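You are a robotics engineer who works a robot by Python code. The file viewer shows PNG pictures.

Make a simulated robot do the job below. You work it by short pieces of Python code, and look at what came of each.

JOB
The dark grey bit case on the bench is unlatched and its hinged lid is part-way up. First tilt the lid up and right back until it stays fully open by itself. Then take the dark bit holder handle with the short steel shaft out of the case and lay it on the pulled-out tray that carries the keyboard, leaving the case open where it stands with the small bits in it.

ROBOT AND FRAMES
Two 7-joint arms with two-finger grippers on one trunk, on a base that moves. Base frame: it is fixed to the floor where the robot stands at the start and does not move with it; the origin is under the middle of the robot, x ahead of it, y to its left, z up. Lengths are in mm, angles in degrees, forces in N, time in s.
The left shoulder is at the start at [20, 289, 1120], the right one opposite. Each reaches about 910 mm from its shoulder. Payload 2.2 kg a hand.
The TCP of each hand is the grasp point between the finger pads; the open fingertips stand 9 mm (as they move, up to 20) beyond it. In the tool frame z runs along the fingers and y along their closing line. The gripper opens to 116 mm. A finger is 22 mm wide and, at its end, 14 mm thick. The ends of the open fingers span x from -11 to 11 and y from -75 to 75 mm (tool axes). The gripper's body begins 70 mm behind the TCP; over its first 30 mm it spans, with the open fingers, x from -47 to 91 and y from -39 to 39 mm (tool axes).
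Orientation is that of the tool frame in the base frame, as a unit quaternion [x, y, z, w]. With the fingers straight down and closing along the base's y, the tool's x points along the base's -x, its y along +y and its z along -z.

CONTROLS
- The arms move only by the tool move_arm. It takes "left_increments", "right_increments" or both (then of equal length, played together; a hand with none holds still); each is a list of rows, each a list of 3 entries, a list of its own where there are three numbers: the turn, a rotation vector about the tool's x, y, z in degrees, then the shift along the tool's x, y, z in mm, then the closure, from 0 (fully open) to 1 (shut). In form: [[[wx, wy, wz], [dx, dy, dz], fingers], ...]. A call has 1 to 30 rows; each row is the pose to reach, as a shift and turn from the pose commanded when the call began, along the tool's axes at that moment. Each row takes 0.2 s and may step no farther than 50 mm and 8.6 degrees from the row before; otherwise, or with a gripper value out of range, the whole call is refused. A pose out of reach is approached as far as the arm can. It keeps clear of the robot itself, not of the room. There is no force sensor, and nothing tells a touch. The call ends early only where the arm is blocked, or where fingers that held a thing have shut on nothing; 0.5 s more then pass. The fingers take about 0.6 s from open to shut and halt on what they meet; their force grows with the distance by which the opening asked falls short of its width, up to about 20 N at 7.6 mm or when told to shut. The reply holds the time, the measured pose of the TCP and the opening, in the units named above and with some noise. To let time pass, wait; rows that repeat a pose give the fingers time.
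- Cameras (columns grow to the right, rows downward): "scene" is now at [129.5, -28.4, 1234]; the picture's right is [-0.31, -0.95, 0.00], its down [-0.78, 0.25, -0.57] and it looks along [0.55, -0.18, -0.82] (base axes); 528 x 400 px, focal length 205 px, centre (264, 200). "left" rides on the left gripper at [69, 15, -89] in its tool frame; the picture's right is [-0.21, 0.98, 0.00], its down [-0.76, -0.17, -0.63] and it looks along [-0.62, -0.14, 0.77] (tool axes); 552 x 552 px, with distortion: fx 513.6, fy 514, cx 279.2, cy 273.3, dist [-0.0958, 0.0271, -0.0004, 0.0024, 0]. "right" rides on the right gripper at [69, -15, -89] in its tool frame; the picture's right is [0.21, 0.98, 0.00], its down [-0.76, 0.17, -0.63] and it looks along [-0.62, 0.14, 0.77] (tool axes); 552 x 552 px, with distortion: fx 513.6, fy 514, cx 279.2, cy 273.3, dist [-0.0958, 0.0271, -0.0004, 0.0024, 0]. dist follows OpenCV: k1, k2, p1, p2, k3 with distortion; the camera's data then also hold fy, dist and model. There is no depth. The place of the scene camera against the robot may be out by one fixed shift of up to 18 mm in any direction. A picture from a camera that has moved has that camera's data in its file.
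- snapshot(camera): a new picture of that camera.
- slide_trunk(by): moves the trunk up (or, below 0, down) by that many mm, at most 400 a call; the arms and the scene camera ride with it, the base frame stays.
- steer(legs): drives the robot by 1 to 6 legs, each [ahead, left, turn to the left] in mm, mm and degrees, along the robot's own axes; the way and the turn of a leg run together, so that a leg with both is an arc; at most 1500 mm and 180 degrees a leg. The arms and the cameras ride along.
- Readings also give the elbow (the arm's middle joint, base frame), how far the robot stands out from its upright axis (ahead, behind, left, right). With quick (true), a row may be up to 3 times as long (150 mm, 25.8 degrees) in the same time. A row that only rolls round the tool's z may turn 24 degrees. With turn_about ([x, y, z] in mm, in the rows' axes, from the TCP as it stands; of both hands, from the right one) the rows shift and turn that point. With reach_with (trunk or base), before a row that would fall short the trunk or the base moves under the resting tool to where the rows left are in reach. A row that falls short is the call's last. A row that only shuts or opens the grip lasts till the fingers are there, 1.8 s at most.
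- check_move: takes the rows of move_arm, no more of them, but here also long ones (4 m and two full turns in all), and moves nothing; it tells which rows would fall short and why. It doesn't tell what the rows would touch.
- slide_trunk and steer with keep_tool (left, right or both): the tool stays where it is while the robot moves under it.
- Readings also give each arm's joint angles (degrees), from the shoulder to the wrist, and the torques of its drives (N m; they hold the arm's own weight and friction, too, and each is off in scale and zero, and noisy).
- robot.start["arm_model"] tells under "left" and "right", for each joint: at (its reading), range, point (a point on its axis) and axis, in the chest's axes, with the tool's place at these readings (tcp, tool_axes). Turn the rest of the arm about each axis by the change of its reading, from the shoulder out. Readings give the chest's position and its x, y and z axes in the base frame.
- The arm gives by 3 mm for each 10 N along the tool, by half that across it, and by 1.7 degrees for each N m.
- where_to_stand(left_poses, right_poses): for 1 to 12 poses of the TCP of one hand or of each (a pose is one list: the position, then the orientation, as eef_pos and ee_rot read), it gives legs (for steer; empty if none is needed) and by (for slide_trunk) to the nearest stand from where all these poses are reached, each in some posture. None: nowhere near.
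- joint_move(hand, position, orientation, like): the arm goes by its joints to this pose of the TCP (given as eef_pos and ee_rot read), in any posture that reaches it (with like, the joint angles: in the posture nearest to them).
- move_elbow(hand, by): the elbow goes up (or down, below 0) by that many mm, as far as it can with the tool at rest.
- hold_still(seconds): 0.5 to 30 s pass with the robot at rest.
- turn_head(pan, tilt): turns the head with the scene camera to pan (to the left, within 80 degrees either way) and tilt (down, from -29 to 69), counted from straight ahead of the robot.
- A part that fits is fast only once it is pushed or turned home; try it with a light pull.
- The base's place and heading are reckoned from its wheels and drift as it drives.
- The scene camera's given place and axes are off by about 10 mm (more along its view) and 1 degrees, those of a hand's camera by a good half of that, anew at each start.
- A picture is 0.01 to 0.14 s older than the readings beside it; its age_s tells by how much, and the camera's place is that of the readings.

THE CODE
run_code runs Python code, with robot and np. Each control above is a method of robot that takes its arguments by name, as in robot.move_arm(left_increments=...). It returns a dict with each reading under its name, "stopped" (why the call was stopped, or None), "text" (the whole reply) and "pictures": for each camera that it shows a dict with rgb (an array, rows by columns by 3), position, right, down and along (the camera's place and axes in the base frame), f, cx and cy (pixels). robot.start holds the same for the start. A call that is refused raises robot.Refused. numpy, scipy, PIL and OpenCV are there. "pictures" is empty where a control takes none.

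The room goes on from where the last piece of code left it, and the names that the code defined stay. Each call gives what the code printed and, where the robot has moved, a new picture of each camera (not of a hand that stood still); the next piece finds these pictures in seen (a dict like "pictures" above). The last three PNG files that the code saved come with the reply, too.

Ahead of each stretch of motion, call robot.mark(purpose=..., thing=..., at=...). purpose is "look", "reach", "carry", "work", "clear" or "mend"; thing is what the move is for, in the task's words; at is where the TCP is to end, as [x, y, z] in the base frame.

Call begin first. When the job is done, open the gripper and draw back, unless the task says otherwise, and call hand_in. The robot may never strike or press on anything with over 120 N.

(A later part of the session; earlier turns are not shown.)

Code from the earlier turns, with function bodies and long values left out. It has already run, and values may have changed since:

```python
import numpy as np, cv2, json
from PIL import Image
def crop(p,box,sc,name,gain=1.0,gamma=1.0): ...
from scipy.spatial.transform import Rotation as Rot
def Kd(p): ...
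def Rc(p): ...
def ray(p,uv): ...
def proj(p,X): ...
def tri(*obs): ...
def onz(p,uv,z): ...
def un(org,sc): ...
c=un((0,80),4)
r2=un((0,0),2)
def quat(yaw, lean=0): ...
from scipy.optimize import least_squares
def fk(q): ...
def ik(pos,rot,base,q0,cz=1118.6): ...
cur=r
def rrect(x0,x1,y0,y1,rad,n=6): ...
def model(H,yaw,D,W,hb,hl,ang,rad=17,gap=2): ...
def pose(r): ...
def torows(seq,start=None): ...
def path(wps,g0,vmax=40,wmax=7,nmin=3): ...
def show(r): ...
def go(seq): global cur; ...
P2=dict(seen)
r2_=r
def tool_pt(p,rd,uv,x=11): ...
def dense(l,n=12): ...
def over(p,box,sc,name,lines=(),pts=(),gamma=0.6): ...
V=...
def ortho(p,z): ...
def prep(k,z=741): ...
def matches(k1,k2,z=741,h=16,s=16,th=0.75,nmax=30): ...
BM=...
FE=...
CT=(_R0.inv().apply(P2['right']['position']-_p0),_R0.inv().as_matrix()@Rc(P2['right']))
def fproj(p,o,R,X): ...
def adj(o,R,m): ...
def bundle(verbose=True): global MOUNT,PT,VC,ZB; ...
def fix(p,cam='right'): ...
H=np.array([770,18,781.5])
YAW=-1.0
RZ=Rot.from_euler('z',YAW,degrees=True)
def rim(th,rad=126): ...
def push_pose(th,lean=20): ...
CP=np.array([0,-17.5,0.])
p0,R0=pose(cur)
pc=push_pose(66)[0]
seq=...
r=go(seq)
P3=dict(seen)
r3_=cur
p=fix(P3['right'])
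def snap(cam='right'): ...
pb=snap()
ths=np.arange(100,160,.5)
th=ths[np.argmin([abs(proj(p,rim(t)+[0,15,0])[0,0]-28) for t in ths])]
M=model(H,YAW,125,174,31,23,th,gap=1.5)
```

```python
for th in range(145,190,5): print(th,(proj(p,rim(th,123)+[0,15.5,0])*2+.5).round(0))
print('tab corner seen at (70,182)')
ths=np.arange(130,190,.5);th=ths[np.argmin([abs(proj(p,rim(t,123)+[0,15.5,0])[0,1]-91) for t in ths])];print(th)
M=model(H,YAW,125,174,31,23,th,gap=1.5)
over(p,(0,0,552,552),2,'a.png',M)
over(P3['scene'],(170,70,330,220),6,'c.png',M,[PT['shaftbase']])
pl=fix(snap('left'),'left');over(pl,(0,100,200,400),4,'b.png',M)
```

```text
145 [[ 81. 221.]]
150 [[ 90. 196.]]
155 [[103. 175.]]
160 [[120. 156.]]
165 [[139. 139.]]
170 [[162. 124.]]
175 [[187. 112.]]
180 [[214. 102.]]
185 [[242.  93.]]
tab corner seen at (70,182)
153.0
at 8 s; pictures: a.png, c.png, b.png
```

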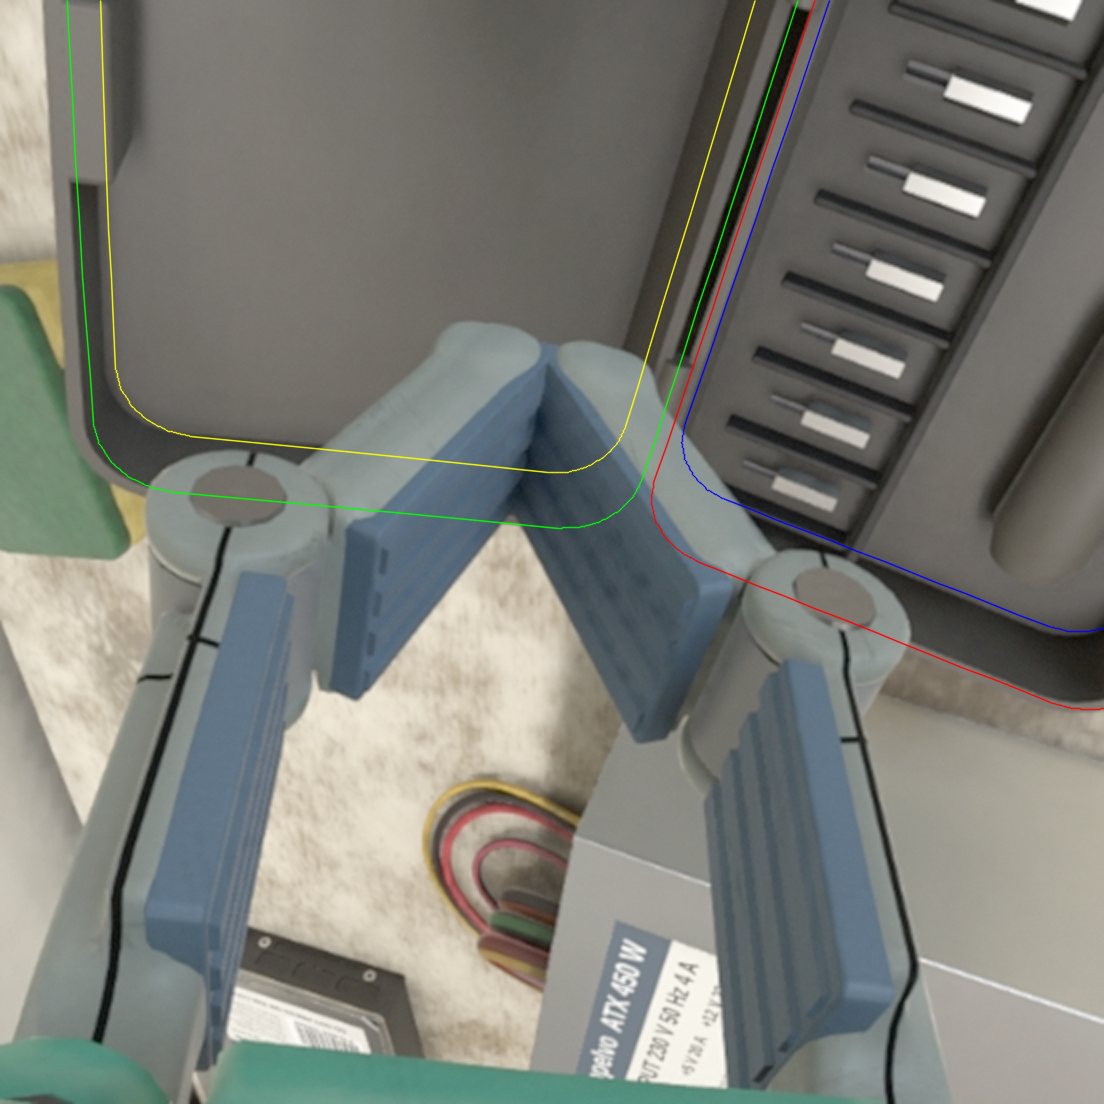

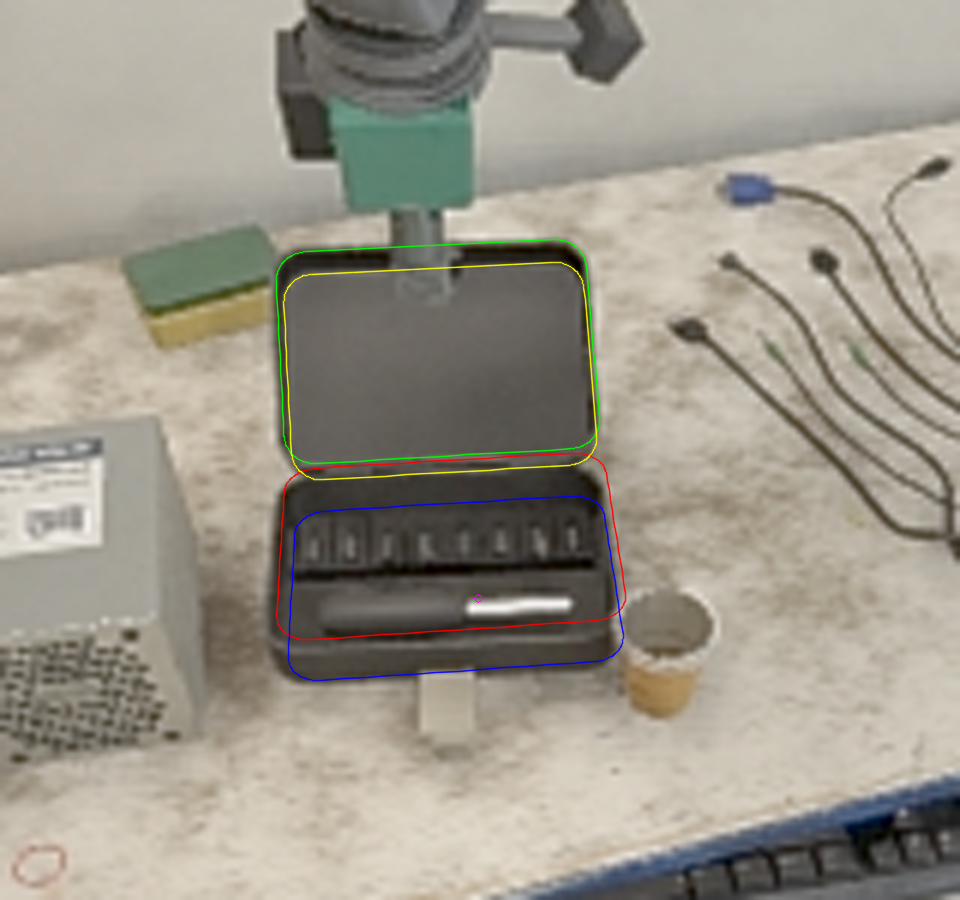

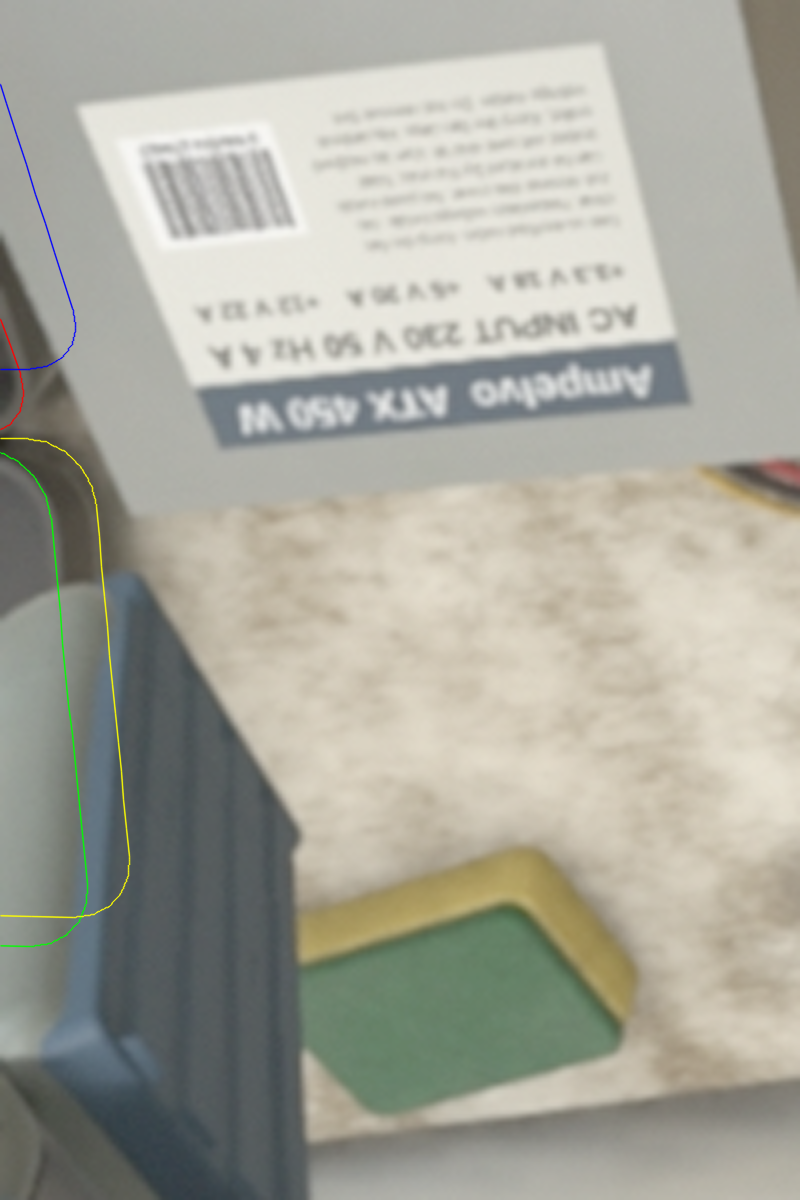

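```python
V['r3']=('right',P3['right'],1)
for k2 in ['r1','l0','r0']:
    m=matches('r3',k2,nmax=12);print(k2,len(m));BM+=m
FE['bit8']['r3']=r2(805,493);FE['bit4']['r3']=r2(945,192);FE['psuTopFar']['r3']=r2(575,836)
bundle()
def linedist(p,uv,A,B):
    o,v=ray(p,uv);u=(B-A)/np.linalg.norm(B-A);n=np.cross(v,u);n/=np.linalg.norm(n)
    t=np.linalg.lstsq(np.c_[u,-v],o-A,rcond=None)[0]
    return round(float((o-A)@n),1),round(float((A+u*t[0])[1]),1)
A=PT['tip'];B=PT['shaftbase']
for k,f,pts in [('r2',r2,[(655,5),(694,5),(628,83),(680,98),(580,150),(682,165),(552,250),(658,260),(541,315),(632,335)]),('l0',c,[(60,461),(66,492),(243,427),(245,453),(310,378),(340,467),(420,358),(440,448),(525,340),(558,418)]),('r3',r2,[(1100,335),(1040,430),(995,515),(1100,530),(1075,565)])]:
    print(k,[linedist(VC[k],f(*q),A,B) for q in pts])
print('front rim in/out',[onz(VC['r2'],r2(*q),781.5) for q in [(846,0),(860,0),(745,265),(758,270),(686,425),(696,430)]])
print('divider',[onz(VC['r2'],r2(*q),763) for q in [(515,0),(455,305)]])
crop(P2['right'],(200,0,450,240),4,'a.png',1.5,0.7)
```

```text
r1 12
l0 12
r0 12
mount [ 3.98 -1.68  2.32 -0.04 -0.01 -0.02 -0.6   1.11  1.07 -0.33  0.21 -0.14] drift [-3.17 -4.84  0.14] bench 739.7 rms 0.49
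fingers [[11.8, 27.8, -15.2], [10.8, 17.4, -14.4], [-10.7, 14.9, -16.2], [10.9, 0.0, 25.0]]
tip [676.5 -45.3 758.9] {'r0': 0.2, 'l0': 0.7, 'r1': 0.6}
shaftbase [678.6   4.9 757.9] {'r0': 2.1, 'l0': 0.5, 'r1': 2.2, 'r2': 1.1}
latchL [642.4  33.8 750.8] {'r0': 0.4, 'l0': 0.3}
latchtipL [592.8  35.3 762.2] {'r0': 0.7, 'l0': 0.1, 'r1': 1.2, 'r2': 0.7}
latchtipR [592.2   8.  760.7] {'r0': 1.1, 'l0': 0.5, 'r1': 1.0, 'r2': 1.0}
gapL [775.9  54.7 771.5] {'r0': 0.4, 'l0': 0.2, 'r1': 1.2, 'r2': 0.7}
gapR [775.6 -21.1 769.6] {'r0': 0.4, 'l0': 0.4}
hingeL [777.6  81.4 770.3] {'r0': 0.4, 'r1': 0.6, 'r2': 0.4}
tabOutL [739.7  31.5 906.2] {'r0': 0.7, 'r1': 0.6}
tabOutR [740.6  -0.1 904.5] {'r0': 0.7, 'r1': 0.5}
tabL [724.   32.9 893.3] {'r0': 0.8, 'r1': 2.7, 'r2': 0.4}
tabR [721.9   1.8 894.8] {'r0': 1.3, 'r1': 3.0, 'r2': 0.6}
psuTopNear [618.6 143.2 826.8] {'l0': 1.2, 'r2': 0.6, 'r1': 3.6}
psuTopFar [759.6 156.3 827.5] {'l0': 0.6, 'r0': 0.2, 'r1': 0.6, 'l1': 0.9, 'r3': 0.5}
bit8 [737.8  89.1 749.4] {'r0': 1.0, 'l0': 2.1, 'r1': 0.7, 'r2': 1.3, 'r3': 0.7}
bit4 [735.3   7.  748.8] {'l0': 1.0, 'r1': 0.7, 'r2': 1.8, 'r3': 1.4}
divL [717.   99.2 753.2] {'r0': 0.9, 'l0': 1.0, 'r1': 0.5}
divR [713.9 -64.5 751.4] {'r0': 1.4, 'l0': 1.9, 'r1': 1.3}
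r2 [(4.7, -11.8), (-3.3, -14.0), (5.8, 5.4), (-6.2, 5.3), (12.5, 22.8), (-11.2, 19.4), (13.1, 48.5), (-12.7, 43.3), (11.7, 66.6), (-12.2, 64.8)]
l0 [(-2.9, -44.5), (4.7, -45.0), (-2.9, 4.8), (3.3, 3.7), (-11.4, 24.6), (10.6, 27.0), (-11.3, 52.8), (10.3, 52.9), (-11.0, 79.2), (8.2, 83.2)]
r3 [(13.8, 23.8), (13.9, 49.4), (12.1, 74.2), (-9.6, 63.5), (-9.7, 74.6)]
front rim in/out [array([644.7, -25.6, 781.5]), array([642.3, -26.2, 781.5]), array([647.2,  29.1, 781.5]), array([644.2,  29.3, 781.5]), array([648.6,  71. , 781.5]), array([646. ,  71.4, 781.5])]
divider [array([712. ,  -6.3, 763. ]), array([714.5,  68.3, 763. ])]
at 8 s; pictures: a.png
```

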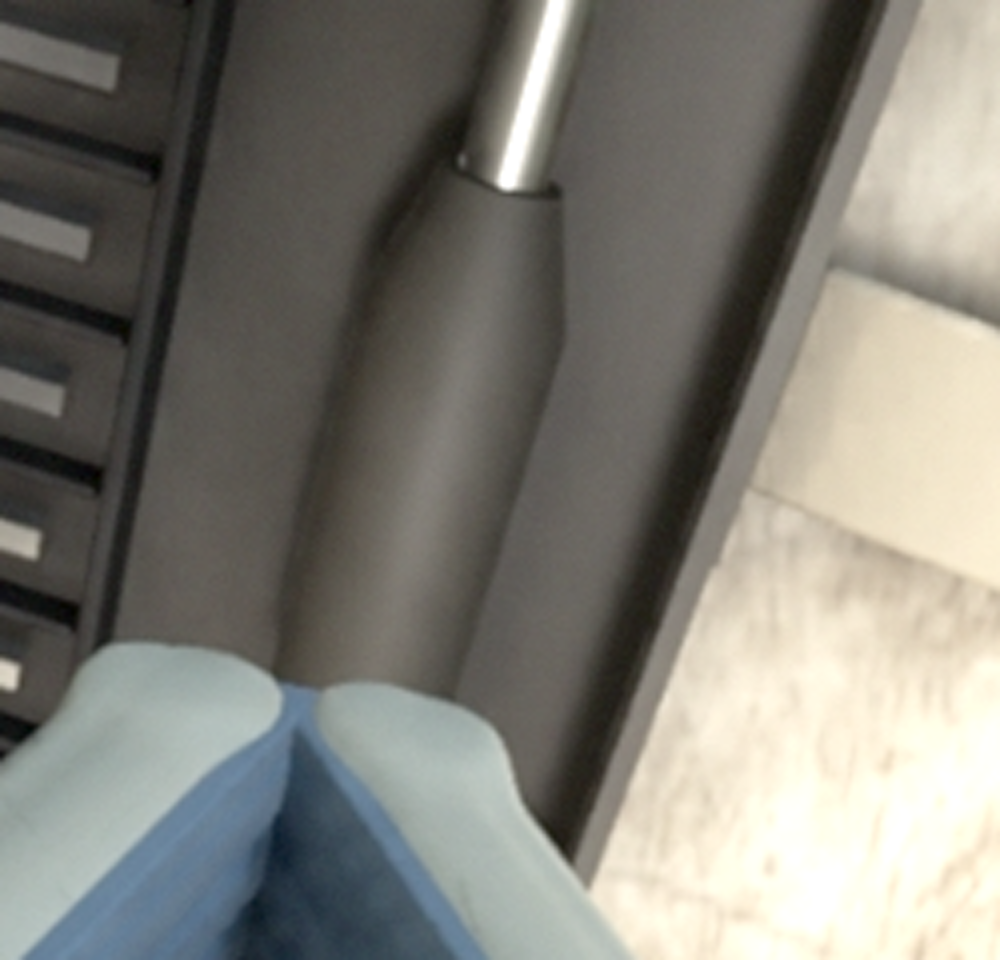

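```python
for i in range(5):
    s=robot.snapshot(camera='right');q=s['pictures']['right'];print(s.get('t'),s.get('right_eef_pos'),q['position'],q['along'])
print(P3['right']['position'],P3['right']['along'],cur['right_eef_pos'])
from collections import defaultdict
E=defaultdict(list)
for m in BM:
    k1,k2=list(m);E[k1,k2].append((onz(VC[k1],m[k1],ZB)-onz(VC[k2],m[k2],ZB))[:2])
for k,v in E.items(): v=np.array(v);print(k,v.mean(0).round(2),v.std(0).round(2),np.abs(v).max().round(1))
for k in VC:
    f_=fix(V[k][1],V[k][0]);print(k,(VC[k]['position']-f_['position']).round(1),Rot.from_matrix(Rc(f_).T@Rc(VC[k])).as_rotvec(degrees=True).round(2))
```

```text
None None [752.4 -51.2 989.7] [ 0.15    0.6168 -0.7727]
None None [752.4 -51.2 989.7] [ 0.15    0.6168 -0.7727]
None None [752.4 -51.2 989.7] [ 0.15    0.6168 -0.7727]
None None [752.4 -51.2 989.7] [ 0.15    0.6168 -0.7727]
None None [752.4 -51.2 989.7] [ 0.15    0.6168 -0.7727]
[752.4 -51.2 989.7] [ 0.15    0.6168 -0.7727] [769.3, 17.9, 901.9]
('r0', 'r1') [ 0.06 -0.12] [0.22 0.3 ] 1.4
('r0', 'l0') [0.12 0.11] [0.25 0.24] 0.8
('r1', 'l0') [ 0.06 -0.  ] [0.15 0.27] 0.7
('l0', 'l1') [-0.01  0.08] [0.22 0.43] 2.2
('r1', 'r2') [ 0.01 -0.04] [0.26 0.21] 0.8
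('r0', 'r2') [0.09 0.24] [0.43 1.02] 3.1
('l0', 'r2') [ 0.04 -0.01] [0.13 0.15] 0.4
('r1', 'l1') [0.2  0.01] [0.81 0.83] 4.4
('r3', 'r1') [0.19 0.19] [0.36 0.65] 1.9
('r3', 'l0') [0.07 0.15] [0.25 0.18] 0.7
('r3', 'r0') [0.27 0.25] [0.3  0.17] 1.0
r0 [-2.9 -4.3  0.2] [-0.16  0.17 -0.05]
l0 [-3.7 -3.3 -0. ] [-0.04  0.17 -0.07]
r1 [-0.9 -2.2  2.4] [-0.1  -0.11 -0.01]
l1 [-0.1 -0.4  0. ] [ 0.02 -0.07 -0.05]
r2 [ 0.4  1.1 -1.8] [ 0.13 -0.    0.02]
r3 [ 0.9 -0.  -0.4] [ 0.21 -0.13 -0.09]
at 8 s; pictures: none, as the robot has not moved
```

```python
G=0.73
seq=path([((700,32,868),quat(88,2),G),((681,37,825),quat(88,-3),G)],1.0,vmax=25,wmax=5)
print(len(seq),[s[0].round(0).tolist() for s in seq])
robot.mark(purpose="reach",thing="dark bit holder handle",at=[681,37,825])
r=go(seq)
```

```text
8 [[762.0, 19.0, 901.0], [748.0, 22.0, 899.0], [729.0, 26.0, 891.0], [712.0, 29.0, 880.0], [699.0, 32.0, 867.0], [689.0, 35.0, 849.0], [683.0, 36.0, 833.0], [681.0, 37.0, 825.0]]
t 10.3 stopped None pos [680.8  38.8 824.4] gap 30.0
[[-0.034 -0.998 -0.052]
 [-0.999  0.034  0.002]
 [-0.001  0.052 -0.999]]
[110.3, 1.9, 37.3, 73.2, -43.6, -53.9, -32.1] [30.77, 1.24, 3.37, -3.78, 0.0, -0.02, 0.02] [518.4, -187.1, 1220.0] [103.9, 10.7, 1117.9]
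at 10 s; pictures: scene, right
```

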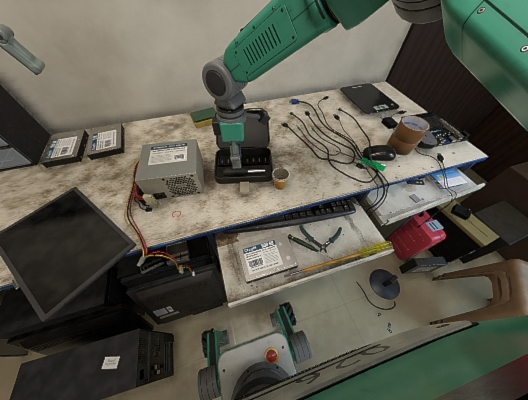

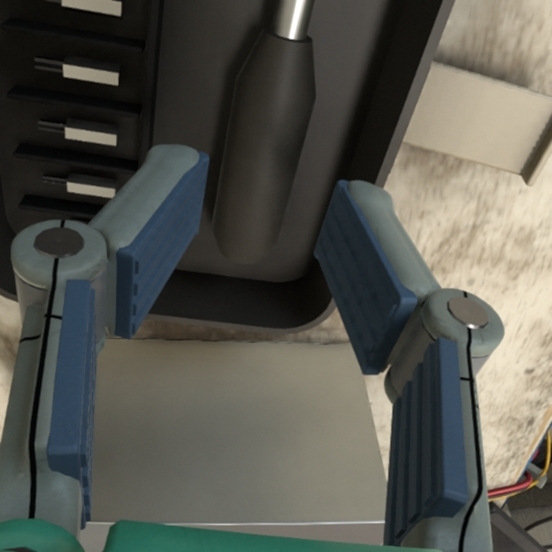

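```python
P4=dict(seen);r4_=cur
crop(P4['right'],(0,0,552,552),2,'a.png',1.1,0.6)
crop(P4['right'],(120,120,440,400),4,'b.png',1.3,0.6)
print(P4['right']['position'],pose(cur)[1].inv().apply(P4['right']['position']-pose(cur)[0]))
print(pose(r3_)[1].inv().apply(P3['right']['position']-pose(r3_)[0]))
```

```text
[697.2 -31.6 912.6] [ 69.75626075 -14.13954397 -89.09824568]
[ 69.23873607 -15.5523314  -87.93965212]
at 10 s; pictures: a.png, b.png
```

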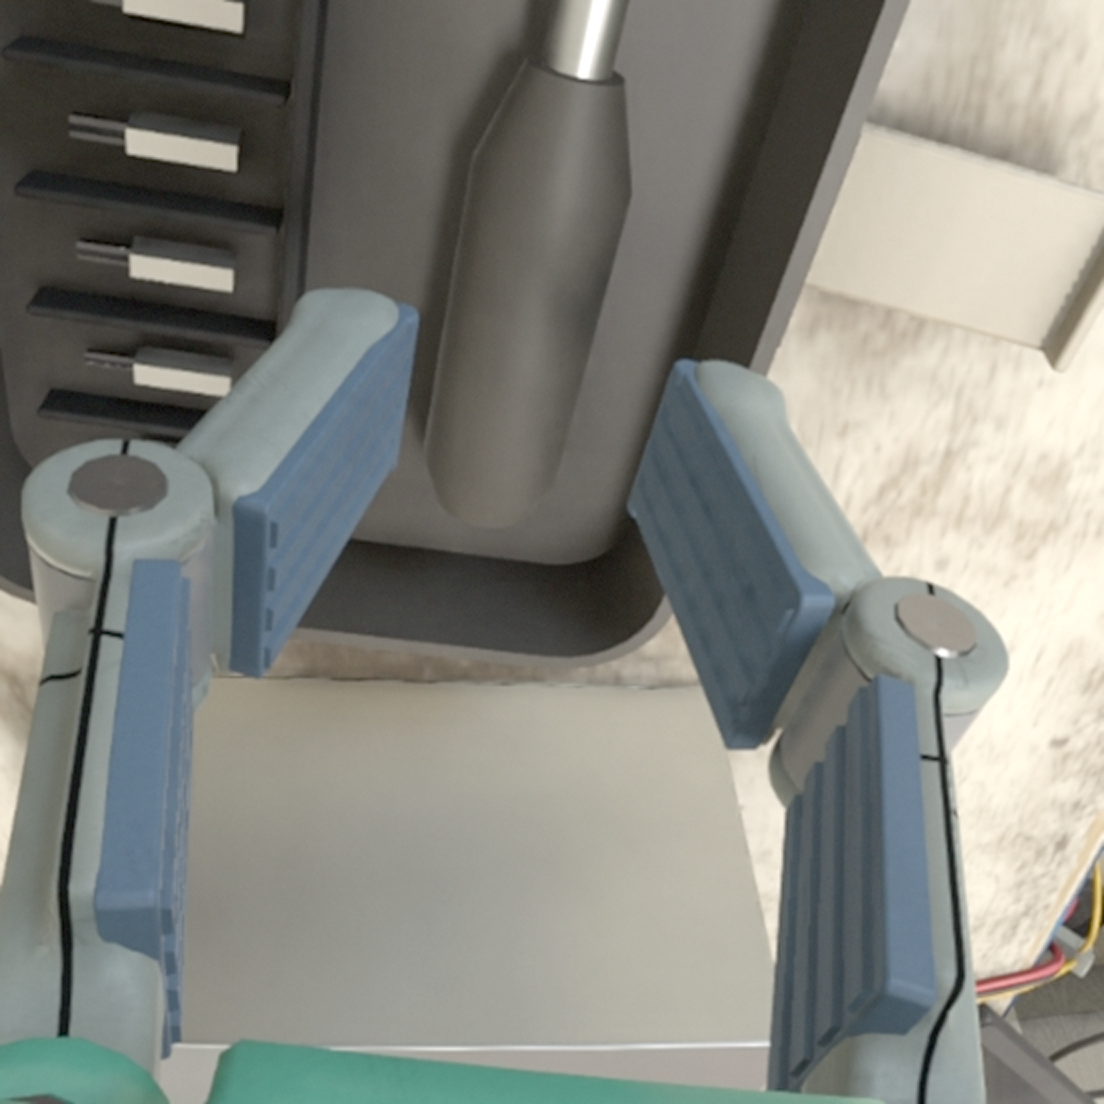

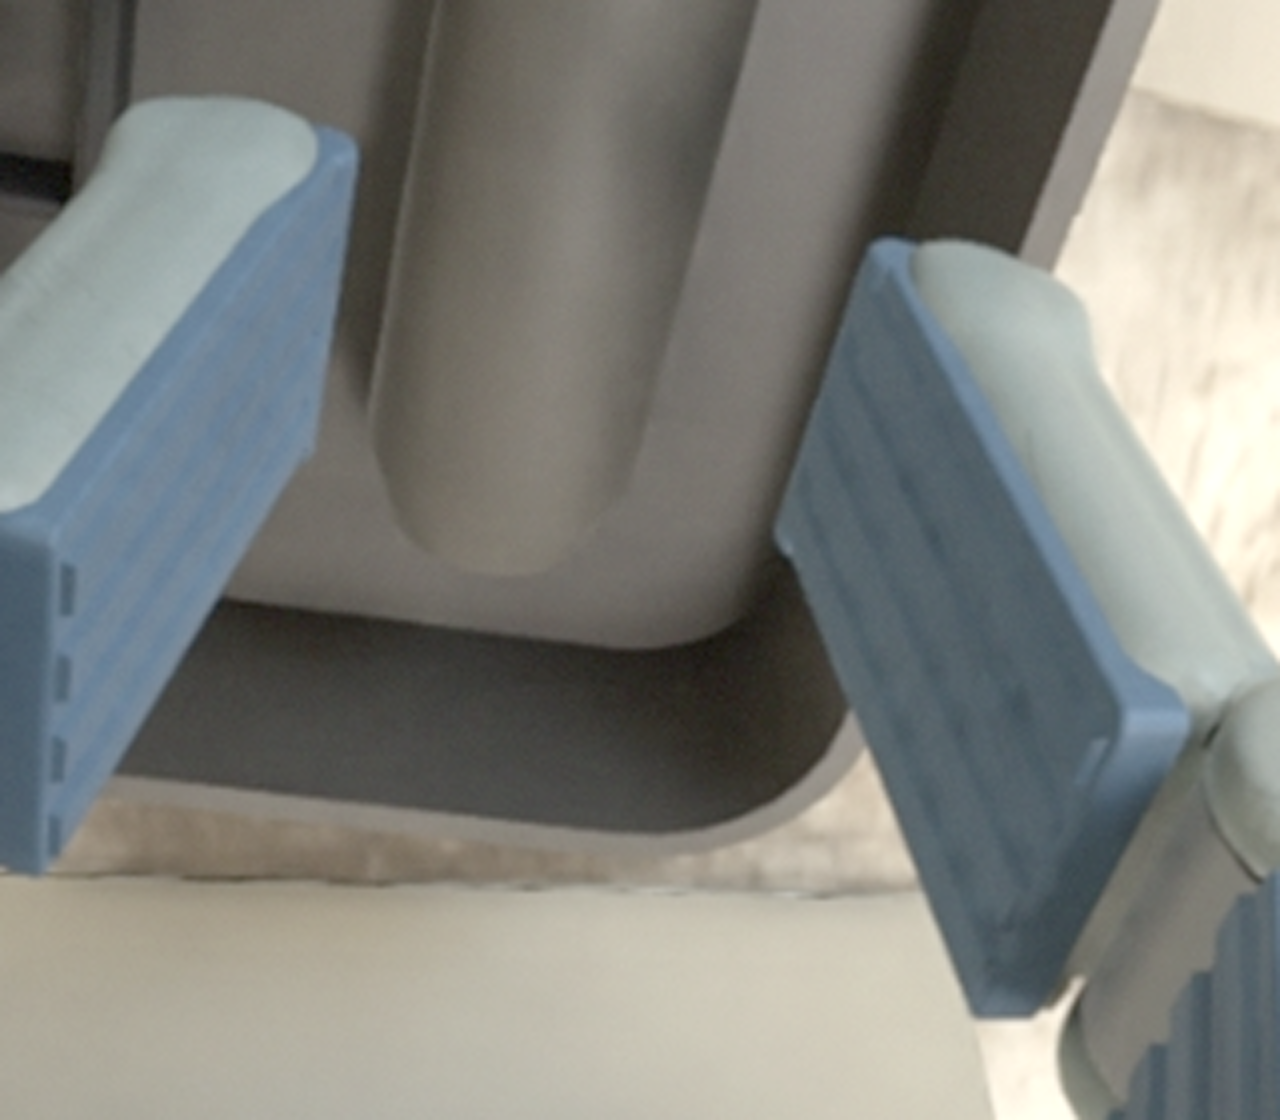

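```python
V['r4']=('right',P4['right'],1)
def cent(k,uv):
    g=cv2.resize(V[k][1]['rgb'].mean(2).astype(np.float32),None,fx=4,fy=4,interpolation=cv2.INTER_LINEAR)
    x,y=int(uv[0]*4+2),int(uv[1]*4+2);v=np.median(g[y-4:y+5,x-8:x+9]);m=(g>0.62*v+0.38*55).astype(np.uint8)
    m=cv2.morphologyEx(m,cv2.MORPH_OPEN,np.ones((7,7),np.uint8))
    n,l,st,ce=cv2.connectedComponentsWithStats(m);i=l[y,x];print(k,st[i,2:],end='; ');return tuple((ce[i]+.5)/4-.5)
for n,(u2,u3,u4) in {'f8':((382,330),(805,495),(182,380)),'f7':((390,264),(836,430),(181,272)),'f6':((402,191),(869,359),(182,149))}.items():
    FE[n]={'r2':cent('r2',r2(*u2)),'r3':cent('r3',r2(*u3)),'r4':cent('r4',r2(*u4))}
print()
FE['shaftbase']['r4']=r2(578,66);FE['latchtipL']['r4']=r2(1060,371)
FE['latchin']={'r2':r2(966,320),'r4':r2(1043,348)}
e4=un((120,120),4)
SYM=[(r2(238,495),r2(835,598)),(r2(118,483),r2(936,624)),(e4(357,145),e4(872,250)),(e4(313,450),e4(777,535))]
CT=(np.array([69,-15,-89.]),CT[1])
def bundle2():
    global MOUNT,PT,ZB,VC,XS
    keys=[k for k in V if any(k in f for f in list(FE.values())+BM)];names=list(FE);nf=len(names);nb=len(BM);nv=len(keys)
    allp=[FE[n] for n in names]+BM
    Xf=np.array([tri(*[(V[k][1],uv) for k,uv in FE[n].items()])[0] for n in names])
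    Xb=np.array([onz(V[list(m)[0]][1],m[list(m)[0]],741)[:2] for m in BM])
    ob={k:([i for i,f in enumerate(allp) if k in f],np.array([f[k] for f in allp if k in f])) for k in keys}
    RC={k:Rc(V[k][1]) for k in keys}
    Xs=np.array([[12,27,-19],[12,37,-22],[10,15,18],[-10,15,18.]])
    x0=np.r_[np.zeros(15+6*nv),741,Xf.ravel(),Xb.ravel(),Xs.ravel()];o0=15+6*nv
    sv=np.concatenate([[.8]*3+[.2]*3 if k[1] in '2345' else [2]*3+[.3]*3 for k in keys])
    def cams(x):
        mt={'right':x[:6],'left':x[6:12]};out={}
        for i,k in enumerate(keys):
            o,R=adj(V[k][1]['position'],RC[k],mt[V[k][0]]+x[15+6*i:21+6*i])
            if V[k][2]==0:
                Rz=Rot.from_euler('z',x[14],degrees=True).as_matrix();o=Rz@o+[x[12],x[13],0];R=Rz@R
            out[k]=(o,R)
        return out
    def f(x):
        Xa=np.vstack([x[o0+1:o0+1+3*nf].reshape(-1,3),np.c_[x[o0+1+3*nf:-12].reshape(-1,2),np.full(nb,x[o0])]])
        res=[x[:12]/np.tile([3.5]*3+[.4]*3,2),x[12:15]/[4,4,.4],x[15:o0]/sv]
        C=cams(x)
        for k in keys:
            idx,uv=ob[k];sg=np.where(np.array(idx)<nf,1.0,0.5)[:,None]
            res.append(((fproj(V[k][1],*C[k],Xa[idx])-uv)/sg).ravel())
        o,R=adj(CT[0],CT[1],x[:6]);Xs=x[-12:].reshape(-1,3)
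        res.append(((fproj(P2['right'],o,R,Xs*[1,-1,1])-[s[0] for s in SYM])/1.).ravel());res.append(((fproj(P2['right'],o,R,Xs)-[s[1] for s in SYM])/1.).ravel())
        res.append([(Xs[0,0]-Xs[1,0])/.2,(Xs[0,0]-12)/2,(Xs[2,0]+Xs[3,0])/.4,(Xs[2,2]-Xs[3,2])/.4,(Xs[2,1]-15.1)/.25,(Xs[3,1]-15.1)/.25,(Xs[2,1]-Xs[3,1])/.1,(Xs[2,2]-18.5)/.7])
        return np.concatenate(res)
    s=least_squares(f,x0,loss='soft_l1',f_scale=2,max_nfev=40,x_scale='jac');x=s.x
    MOUNT={'right':x[:6],'left':x[6:12]};ZB=x[o0];PT=dict(zip(names,x[o0+1:o0+1+3*nf].reshape(-1,3)));XS=x[-12:].reshape(-1,3)
    VC={k:{**V[k][1],'position':o,'right':R[:,0],'down':R[:,1],'along':R[:,2]} for k,(o,R) in cams(x).items()}
    sd=np.sqrt(np.diag(np.linalg.inv(s.jac.T@s.jac)))
    print(s.status,'mount',x[:12].round(2),'drift',x[12:15].round(2),'bench',ZB.round(1),'+-',sd[o0].round(1));print('fingers',XS.round(1).tolist())
    for i,k in enumerate(keys): print(k,x[15+6*i:21+6*i].round(2))
    for n in names: print(n,PT[n].round(1),{k:round(float(np.linalg.norm(proj(VC[k],PT[n])[0]-uv)),1) for k,uv in FE[n].items()})
bundle2()
```

```text
r2 [ 106   52 2309]; r3 [ 123   64 3030]; r4 [ 190   60 6625]; r2 [  98   44 2028]; r3 [ 130   69 3528]; r4 [ 203   68 8251]; r2 [   2208    2208 1541177]; r3 [ 139   73 4137]; r4 [  219    80 10244]; 
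0 mount [ 3.42  2.11  5.09 -0.21  0.05 -0.18 -4.35  1.8   2.33 -0.19  0.22 -0.13] drift [-1.12 -0.41  0.05] bench 746.1 +- 1.9
fingers [[12.0, 25.5, -20.5], [12.0, 34.8, -21.7], [10.6, 15.0, 18.8], [-10.6, 15.0, 18.8]]
r0 [ 0.35 -0.54  0.2   0.11  0.18  0.14]
l0 [-0.36 -0.08  0.36 -0.09  0.09 -0.05]
r1 [ 0.53  0.45 -1.82  0.19 -0.04  0.17]
l1 [-0.87  0.66  0.37 -0.01  0.04 -0.02]
r2 [-0.63 -0.04  0.46  0.23 -0.01  0.2 ]
r3 [-0.54 -1.44 -0.34  0.08 -0.09 -0.06]
r4 [ 1.85  0.94  0.48 -2.1   0.08 -5.5 ]
tip [675.5 -41.5 765. ] {'r0': 0.1, 'l0': 0.6, 'r1': 0.5}
shaftbase [678.6  11.6 763.3] {'r0': 1.2, 'l0': 4.5, 'r1': 1.6, 'r2': 9.4, 'r4': 15.2}
latchL [641.8  36.4 757.2] {'r0': 0.3, 'l0': 0.3}
latchtipL [592.4  37.6 770.9] {'r0': 0.4, 'l0': 1.8, 'r1': 0.6, 'r2': 4.0, 'r4': 1.9}
latchtipR [592.7  10.9 766.7] {'r0': 1.0, 'l0': 0.6, 'r1': 0.8, 'r2': 0.9}
gapL [773.   56.8 777.5] {'r0': 0.4, 'l0': 0.2, 'r1': 1.2, 'r2': 0.6}
gapR [772.5 -17.4 775.8] {'r0': 0.4, 'l0': 0.3}
hingeL [773.9  82.4 777.3] {'r0': 0.3, 'r1': 0.4, 'r2': 0.3}
tabOutL [743.3  36.1 905.5] {'r0': 0.2, 'r1': 0.1}
tabOutR [743.5   4.4 904.3] {'r0': 0.0, 'r1': 0.0}
tabL [721.9  35.  897.4] {'r0': 0.6, 'r1': 3.2, 'r2': 0.4}
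tabR [717.5   2.9 901.9] {'r0': 1.8, 'r1': 2.9, 'r2': 0.3}
psuTopNear [618.7 143.9 831.6] {'l0': 1.3, 'r2': 0.6, 'r1': 3.3}
psuTopFar [757.9 156.6 831.5] {'l0': 0.7, 'r0': 0.9, 'r1': 0.4, 'l1': 1.5, 'r3': 0.7}
bit8 [736.5  91.  754.5] {'r0': 1.2, 'l0': 2.1, 'r1': 0.8, 'r2': 0.4, 'r3': 0.5}
bit4 [734.3  10.3 753.3] {'l0': 0.6, 'r1': 0.6, 'r2': 1.1, 'r3': 1.0}
divL [715.1 100.6 759.7] {'r0': 0.9, 'l0': 0.9, 'r1': 0.3}
divR [712.2 -60.4 757.7] {'r0': 1.3, 'l0': 1.8, 'r1': 1.3}
f8 [736.   95.4 746.5] {'r2': 6.2, 'r3': 0.6, 'r4': 2.3}
f7 [735.9  73.7 746.9] {'r2': 3.5, 'r3': 1.6, 'r4': 5.0}
f6 [735.5  53.8 744.5] {'r2': 116.0, 'r3': 2.2, 'r4': 12.5}
latchin [595.9  35.3 769.6] {'r2': 0.1, 'r4': 0.1}
at 10 s; pictures: none, as the robot has not moved
```

```python
for n,(u2,u3,u4) in {'f8':((381,330),(805,495),(182,380)),'f7':((390,264),(836,430),(181,272.5)),'f6':((402,191.5),(869,359),(182,149))}.items():
    new={'r2':r2(*u2),'r3':r2(*u3),'r4':r2(*u4)};print(n,{k:(np.array(FE[n][k])-new[k]).round(1) for k in new});FE[n]=new
for n in ['tabL','tabR','psuTopNear']: FE.pop(n,None)
bundle2()
```

```text
f8 {'r2': array([0.2, 0. ]), 'r3': array([-0.3, -0.7]), 'r4': array([-0.5, -0.1])}
f7 {'r2': array([3. , 0.8]), 'r3': array([-0.4, -0.4]), 'r4': array([-0.2,  0.1])}
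f6 {'r2': array([ 53.2, 105.5]), 'r3': array([-0.2, -0.4]), 'r4': array([-0.8,  0.1])}
0 mount [ 3.46  2.27  4.75 -0.17  0.04 -0.16 -3.34  1.98  2.27 -0.16  0.16 -0.13] drift [-1.61 -0.63  0.04] bench 745.4 +- 1.9
fingers [[12.1, 25.5, -20.7], [12.1, 34.8, -21.9], [10.7, 15.1, 18.7], [-10.6, 15.0, 18.8]]
r0 [ 0.17 -0.68 -0.03  0.1   0.19  0.13]
l0 [-0.16  0.03  0.3  -0.09  0.07 -0.06]
r1 [ 0.28  0.37 -2.29  0.21 -0.02  0.18]
l1 [-0.84  0.6   0.4  -0.    0.02 -0.01]
r2 [-0.25 -0.53  0.87  0.2  -0.01  0.21]
r3 [-0.42 -1.7  -0.24  0.09 -0.05 -0.03]
r4 [ 1.18  3.7   0.08 -1.21  0.03 -6.15]
tip [675.3 -41.9 764.4] {'r0': 0.1, 'l0': 0.6, 'r1': 0.5}
shaftbase [680.   12.  760.2] {'r0': 0.8, 'l0': 6.6, 'r1': 1.7, 'r2': 10.2, 'r4': 17.4}
latchL [641.6  36.2 756.5] {'r0': 0.3, 'l0': 0.3}
latchtipL [592.4  37.5 769.4] {'r0': 0.2, 'l0': 1.2, 'r1': 0.7, 'r2': 2.8, 'r4': 1.3}
latchtipR [592.4  10.7 766.1] {'r0': 0.9, 'l0': 0.6, 'r1': 0.8, 'r2': 0.8}
gapL [772.9  56.6 776.8] {'r0': 0.4, 'l0': 0.2, 'r1': 1.3, 'r2': 0.6}
gapR [772.5 -17.8 775.1] {'r0': 0.4, 'l0': 0.3}
hingeL [773.7  82.1 776.9] {'r0': 0.3, 'r1': 0.4, 'r2': 0.3}
tabOutL [743.8  36.1 904.8] {'r0': 0.2, 'r1': 0.2}
tabOutR [744.    4.3 903.6] {'r0': 0.0, 'r1': 0.0}
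psuTopFar [757.9 156.7 831.1] {'l0': 0.7, 'r0': 0.7, 'r1': 0.3, 'l1': 1.4, 'r3': 0.6}
bit8 [736.3  90.9 753.9] {'r0': 1.2, 'l0': 2.0, 'r1': 0.7, 'r2': 0.4, 'r3': 0.5}
bit4 [734.1  10.  752.8] {'l0': 0.6, 'r1': 0.5, 'r2': 1.1, 'r3': 1.0}
divL [715.  100.6 759. ] {'r0': 0.9, 'l0': 0.9, 'r1': 0.3}
divR [712.1 -60.8 757. ] {'r0': 1.3, 'l0': 1.8, 'r1': 1.3}
f8 [735.8  92.5 751.6] {'r2': 3.1, 'r3': 0.3, 'r4': 1.7}
f7 [735.8  70.2 753.6] {'r2': 2.6, 'r3': 1.4, 'r4': 3.9}
f6 [735.6  48.9 755.3] {'r2': 3.5, 'r3': 2.3, 'r4': 9.1}
latchin [594.9  36.  766.3] {'r2': 0.0, 'r4': 0.0}
at 10 s; pictures: none, as the robot has not moved
```

```python
print({k:v for k,v in P4['right'].items() if k!='rgb'})
print(pose(cur)[1].inv().as_matrix()@Rc(P4['right']));print(CT[1])
pp=fix(P4['right'])
for n in ['f8','f7','f6','shaftbase','latchtipL']:
    X,e=tri(*[(VC[k],uv) for k,uv in FE[n].items() if k!='r4']);print(n,X,e,proj(pp,X).round(1),np.round(FE[n]['r4'],1))
```

```text
{'position': array([697.2, -31.6, 912.6]), 'right': array([-0.9818, -0.1824,  0.0534]), 'down': array([-0.1066,  0.7613,  0.6396]), 'along': array([-0.1573,  0.6223, -0.7668]), 'f': 513.6, 'cx': 279.2, 'cy': 273.3, 'fy': 514.0, 'dist': array([-0.0958,  0.0271, -0.0004,  0.0024,  0.    ]), 'model': 'radial', 'age_s': 0.106}
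[[ 0.21557038 -0.75753736 -0.61617089]
 [ 0.97648524  0.1656531   0.13796964]
 [-0.00244654 -0.63142394  0.77543396]]
[[ 0.21471711 -0.7580764  -0.61580576]
 [ 0.97667404  0.16800908  0.13371897]
 [ 0.00209177 -0.63015325  0.77646797]]
f8 [736.2  90.5 755.4] [0.2, 0.2] [[ 82. 233.]] [ 90.8 189.8]
f7 [735.6  70.2 755.7] [0.4, 0.4] [[ 80.6 185.8]] [ 90.2 136. ]
f6 [735.   50.5 754.6] [0.2, 0.2] [[ 80.6 131.6]] [90.8 74.2]
shaftbase [676.7   8.6 764.3] [1.3, 0.6, 0.9, 1.6] [[285.   35.1]] [288.8  32.8]
latchtipL [592.8  37.9 767.9] [0.3, 0.2, 0.6, 0.7] [[518. 179.]] [529.8 185.2]
at 10 s; pictures: none, as the robot has not moved
```

```python
FE['f8'].pop('r4');FE['f7']['r4']=r2(182,380);FE['f6']['r4']=r2(181,272.5)
FE['f5']={'r2':r2(413,113),'r3':r2(904,281),'r4':r2(181.5,149)}
bundle2()
A=PT['tip'];B=PT['shaftbase']
print('r4',[linedist(VC['r4'],r2(*q),A,B) for q in [(527,62),(625,82),(472,158),(631,190),(448,300),(600,320),(428,440),(564,455)]])
zr=PT['gapL'][2]
print('rim in',[onz(VC['r4'],r2(*q),zr) for q in [(884,0),(820,180),(750,365)]],[onz(VC['r2'],r2(*q),zr) for q in [(846,0),(745,265),(686,425)]])
zf=PT['f7'][2]-6
print('floor',zf,'wall foot',[onz(VC['r4'],r2(*q),zf) for q in [(800,0),(745,185),(690,355)]],'divider foot',[onz(VC['r4'],r2(*q),zf) for q in [(325,0),(305,280)]])
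for uv,x in [((697,362),10),((730,362),9),((778,388),8),((790,425),8),((830,500),8),((875,572),8),((1008,660),10),((345,288),9),((302,298),8),((290,320),8),((230,390),8)]:
    print(uv,tool_pt(fix(P4['right']),r4_,r2(*uv),x))
```

```text
2 mount [ 3.47  3.06  3.02 -0.02  0.04 -0.09 -4.5   2.5   1.08 -0.12  0.08 -0.15] drift [-0.85 -0.91  0.09] bench 749.0 +- 1.8
fingers [[12.1, 25.9, -21.6], [12.1, 35.3, -22.8], [10.7, 15.2, 18.4], [-10.7, 15.2, 18.4]]
r0 [ 0.14 -0.16 -0.25  0.03  0.18  0.06]
l0 [-0.28  0.22 -0.03 -0.07  0.04 -0.05]
r1 [-0.04  1.11 -2.18  0.15  0.02  0.08]
l1 [-0.99  0.55  0.38  0.01 -0.   -0.04]
r2 [ 0.18  0.03  0.64 -0.03  0.08  0.12]
r3 [ 0.39 -0.07 -0.31 -0.06  0.02 -0.05]
r4 [-0.53  0.1   0.02 -0.   -0.22 -0.15]
tip [673.7 -42.3 768. ] {'r0': 0.1, 'l0': 0.5, 'r1': 0.5}
shaftbase [676.8   7.5 765.2] {'r0': 2.1, 'l0': 1.7, 'r1': 2.0, 'r2': 1.7, 'r4': 1.1}
latchL [640.2  35.5 760. ] {'r0': 0.3, 'l0': 0.2}
latchtipL [591.5  37.2 772.3] {'r0': 0.2, 'l0': 0.5, 'r1': 0.5, 'r2': 2.4, 'r4': 1.0}
latchtipR [591.3  10.2 769.6] {'r0': 0.9, 'l0': 0.6, 'r1': 0.8, 'r2': 0.7}
gapL [770.7  55.9 780.3] {'r0': 0.5, 'l0': 0.2, 'r1': 1.3, 'r2': 0.6}
gapR [770.5 -18.2 778.6] {'r0': 0.4, 'l0': 0.4}
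hingeL [771.3  81.2 780.7] {'r0': 0.4, 'r1': 0.4, 'r2': 0.3}
tabOutL [742.2  35.6 907.6] {'r0': 0.2, 'r1': 0.2}
tabOutR [742.4   3.8 906.4] {'r0': 0.0, 'r1': 0.0}
psuTopFar [755.7 155.7 834.5] {'l0': 0.8, 'r0': 0.6, 'r1': 0.3, 'l1': 1.4, 'r3': 0.6}
bit8 [734.2  90.1 757.9] {'r0': 1.0, 'l0': 2.1, 'r1': 0.5, 'r2': 0.5, 'r3': 0.1}
bit4 [732.    9.8 757. ] {'l0': 0.7, 'r1': 0.2, 'r2': 0.7, 'r3': 0.4}
divL [713.2  99.7 762.5] {'r0': 0.9, 'l0': 0.9, 'r1': 0.3}
divR [710.4 -61.1 760.7] {'r0': 1.3, 'l0': 1.7, 'r1': 1.2}
f8 [734.1  89.7 759.5] {'r2': 0.0, 'r3': 0.0}
f7 [733.4  69.8 759.1] {'r2': 0.7, 'r3': 0.0, 'r4': 0.5}
f6 [732.9  49.9 758.6] {'r2': 0.1, 'r3': 0.1, 'r4': 0.1}
latchin [593.5  35.8 768.5] {'r2': 0.2, 'r4': 0.1}
f5 [732.5  30.1 757.9] {'r2': 0.5, 'r3': 0.2, 'r4': 0.4}
r4 [(7.2, 8.7), (-6.5, 7.7), (11.8, 23.7), (-11.7, 21.9), (11.0, 47.2), (-13.1, 43.4), (9.5, 75.2), (-14.2, 70.4)]
rim in [array([644. , -10.5, 780.3]), array([644.3,  12.3, 780.3]), array([645.3,  40.9, 780.3])] [array([642.6, -21.3, 780.3]), array([645. ,  34.6, 780.3]), array([646.4,  77.4, 780.3])]
floor 753.0764290759683 wall foot [array([645.9,  -4.5, 753.1]), array([645.9,  23.5, 753.1]), array([646.6,  54.9, 753.1])] divider foot [array([713. ,   7.3, 753.1]), array([713.9,  51.1, 753.1])]
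(697, 362) [10.  20.2 22.6]
(730, 362) [ 9.  25.3 26.4]
(778, 388) [ 8.  31.7 24. ]
(790, 425) [ 8.  31.7 15.3]
(830, 500) [ 8.  33.6  0.8]
(875, 572) [  8.   35.9 -10.7]
(1008, 660) [ 10.   45.2 -23.1]
(345, 288) [  9.  -23.2  25.7]
(302, 298) [  8.  -27.8  23.1]
(290, 320) [  8.  -28.1  17.3]
(230, 390) [  8.  -30.7   0.8]
at 10 s; pictures: none, as the robot has not moved
```

```python
def tcp_from(pc):
    o,R=adj(CT[0],CT[1],MOUNT['right']);Rt=Rc(pc)@R.T;return pc['position']-Rt@o
te=tcp_from(VC['r4']);p0,R0=pose(cur);print(te,p0)
off=p0-te
tg=np.array([680.7,36,776.5])+off;R=quat(88,-4)
seq=[(p0+(tg-p0)*[w,w,u],quat(88,-3-w),G) for u,w in [(.15,.5),(.4,1),(.65,1),(.83,1),(.94,1),(1,1)]]
robot.mark(purpose="reach",thing="dark bit holder handle",at=tg.round().tolist())
r=go(seq)
```

```text
[680.36673423  38.40038076 824.70204523] [680.8  38.8 824.4]
t 12.0 stopped None pos [682.9  36.6 776.1] gap 30.0
[[-0.033 -0.997 -0.071]
 [-0.999  0.033  0.001]
 [ 0.001  0.071 -0.997]]
[104.2, 1.3, 36.9, 69.3, -45.4, -52.5, -32.8] [30.4, 0.09, 3.45, -3.78, 0.08, 0.05, 0.16] [526.3, -180.3, 1185.7] [103.8, 10.8, 1118.1]
at 12 s; pictures: scene, right
```

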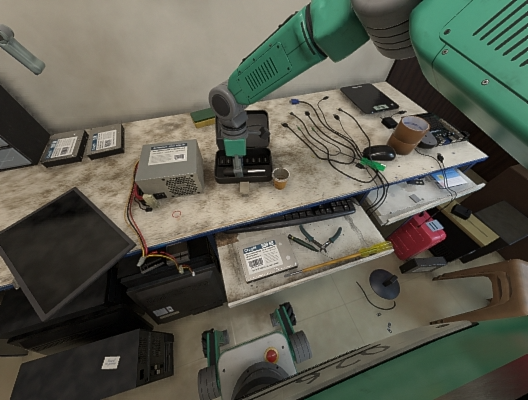

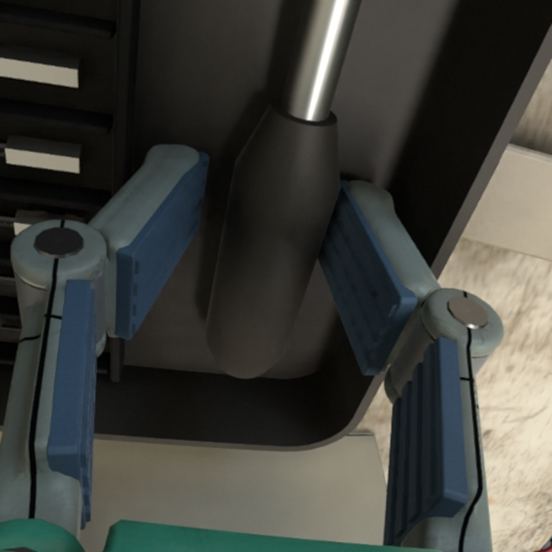

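```python
P5=dict(seen);r5_=cur;p=fix(P5['right']);print(tcp_from(p))
Ah=np.array([676.8,7.5,765.3]);Bh=np.array([679.3,75,765.3])
print([linedist(p,q,Ah,Bh) for q in [(271,107),(337,119),(236,162),(340,185),(222,240),(313,270),(208,320),(289,340)]])
over(p,(0,0,552,552),2,'a.png',[[Ah,Bh]],[PT['f5'],PT['f6'],PT['bit4'],PT['shaftbase']])
# tray, top view from the start picture
sc=P5['scene']
print('dots',[onz(VC['r0'],r2(*q),630) for q in [(293,122),(258,169),(413,207)]])
def orth2(p,z,x0,x1,y0,y1,s=2):
    xs=np.arange(x1,x0,-1/s);ys=np.arange(y1,y0,-1/s);gx,gy=np.meshgrid(xs,ys,indexing='ij')
    uv=fproj(p,p['position'],Rc(p),np.c_[gx.ravel(),gy.ravel(),np.full(gx.size,z)]).astype(np.float32).reshape(*gx.shape,2)
    im=cv2.remap(p['rgb'],uv[...,0],uv[...,1],cv2.INTER_CUBIC).copy()
    for x in range(int(np.ceil(x0/50)*50),x1,50):
        for y in range(int(np.ceil(y0/50)*50),y1,50):
            c_=(int((y1-y)*s),int((x1-x)*s));cv2.drawMarker(im,c_,(255,0,0),cv2.MARKER_CROSS,6)
            if x%100==0 and y%100==0: cv2.putText(im,f'{x},{y}',c_,0,.4,(255,0,0))
    return im
Image.fromarray(orth2(VC['r0'],635,300,680,-460,180)).save('b.png');Image.fromarray(orth2(sc,635,300,680,-460,180)).save('c.png')
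```

```text
[681.85492905  37.48351344 776.46126867]
[(7.5, 10.2), (-5.9, 9.0), (12.3, 23.6), (-10.7, 22.5), (12.0, 44.7), (-11.2, 46.3), (11.6, 72.0), (-11.3, 71.4)]
dots [array([ 498.3, -272.8,  630. ]), array([ 528.7, -290.5,  630. ]), array([ 532.7, -200.9,  630. ])]
at 12 s; pictures: a.png, b.png, c.png
```

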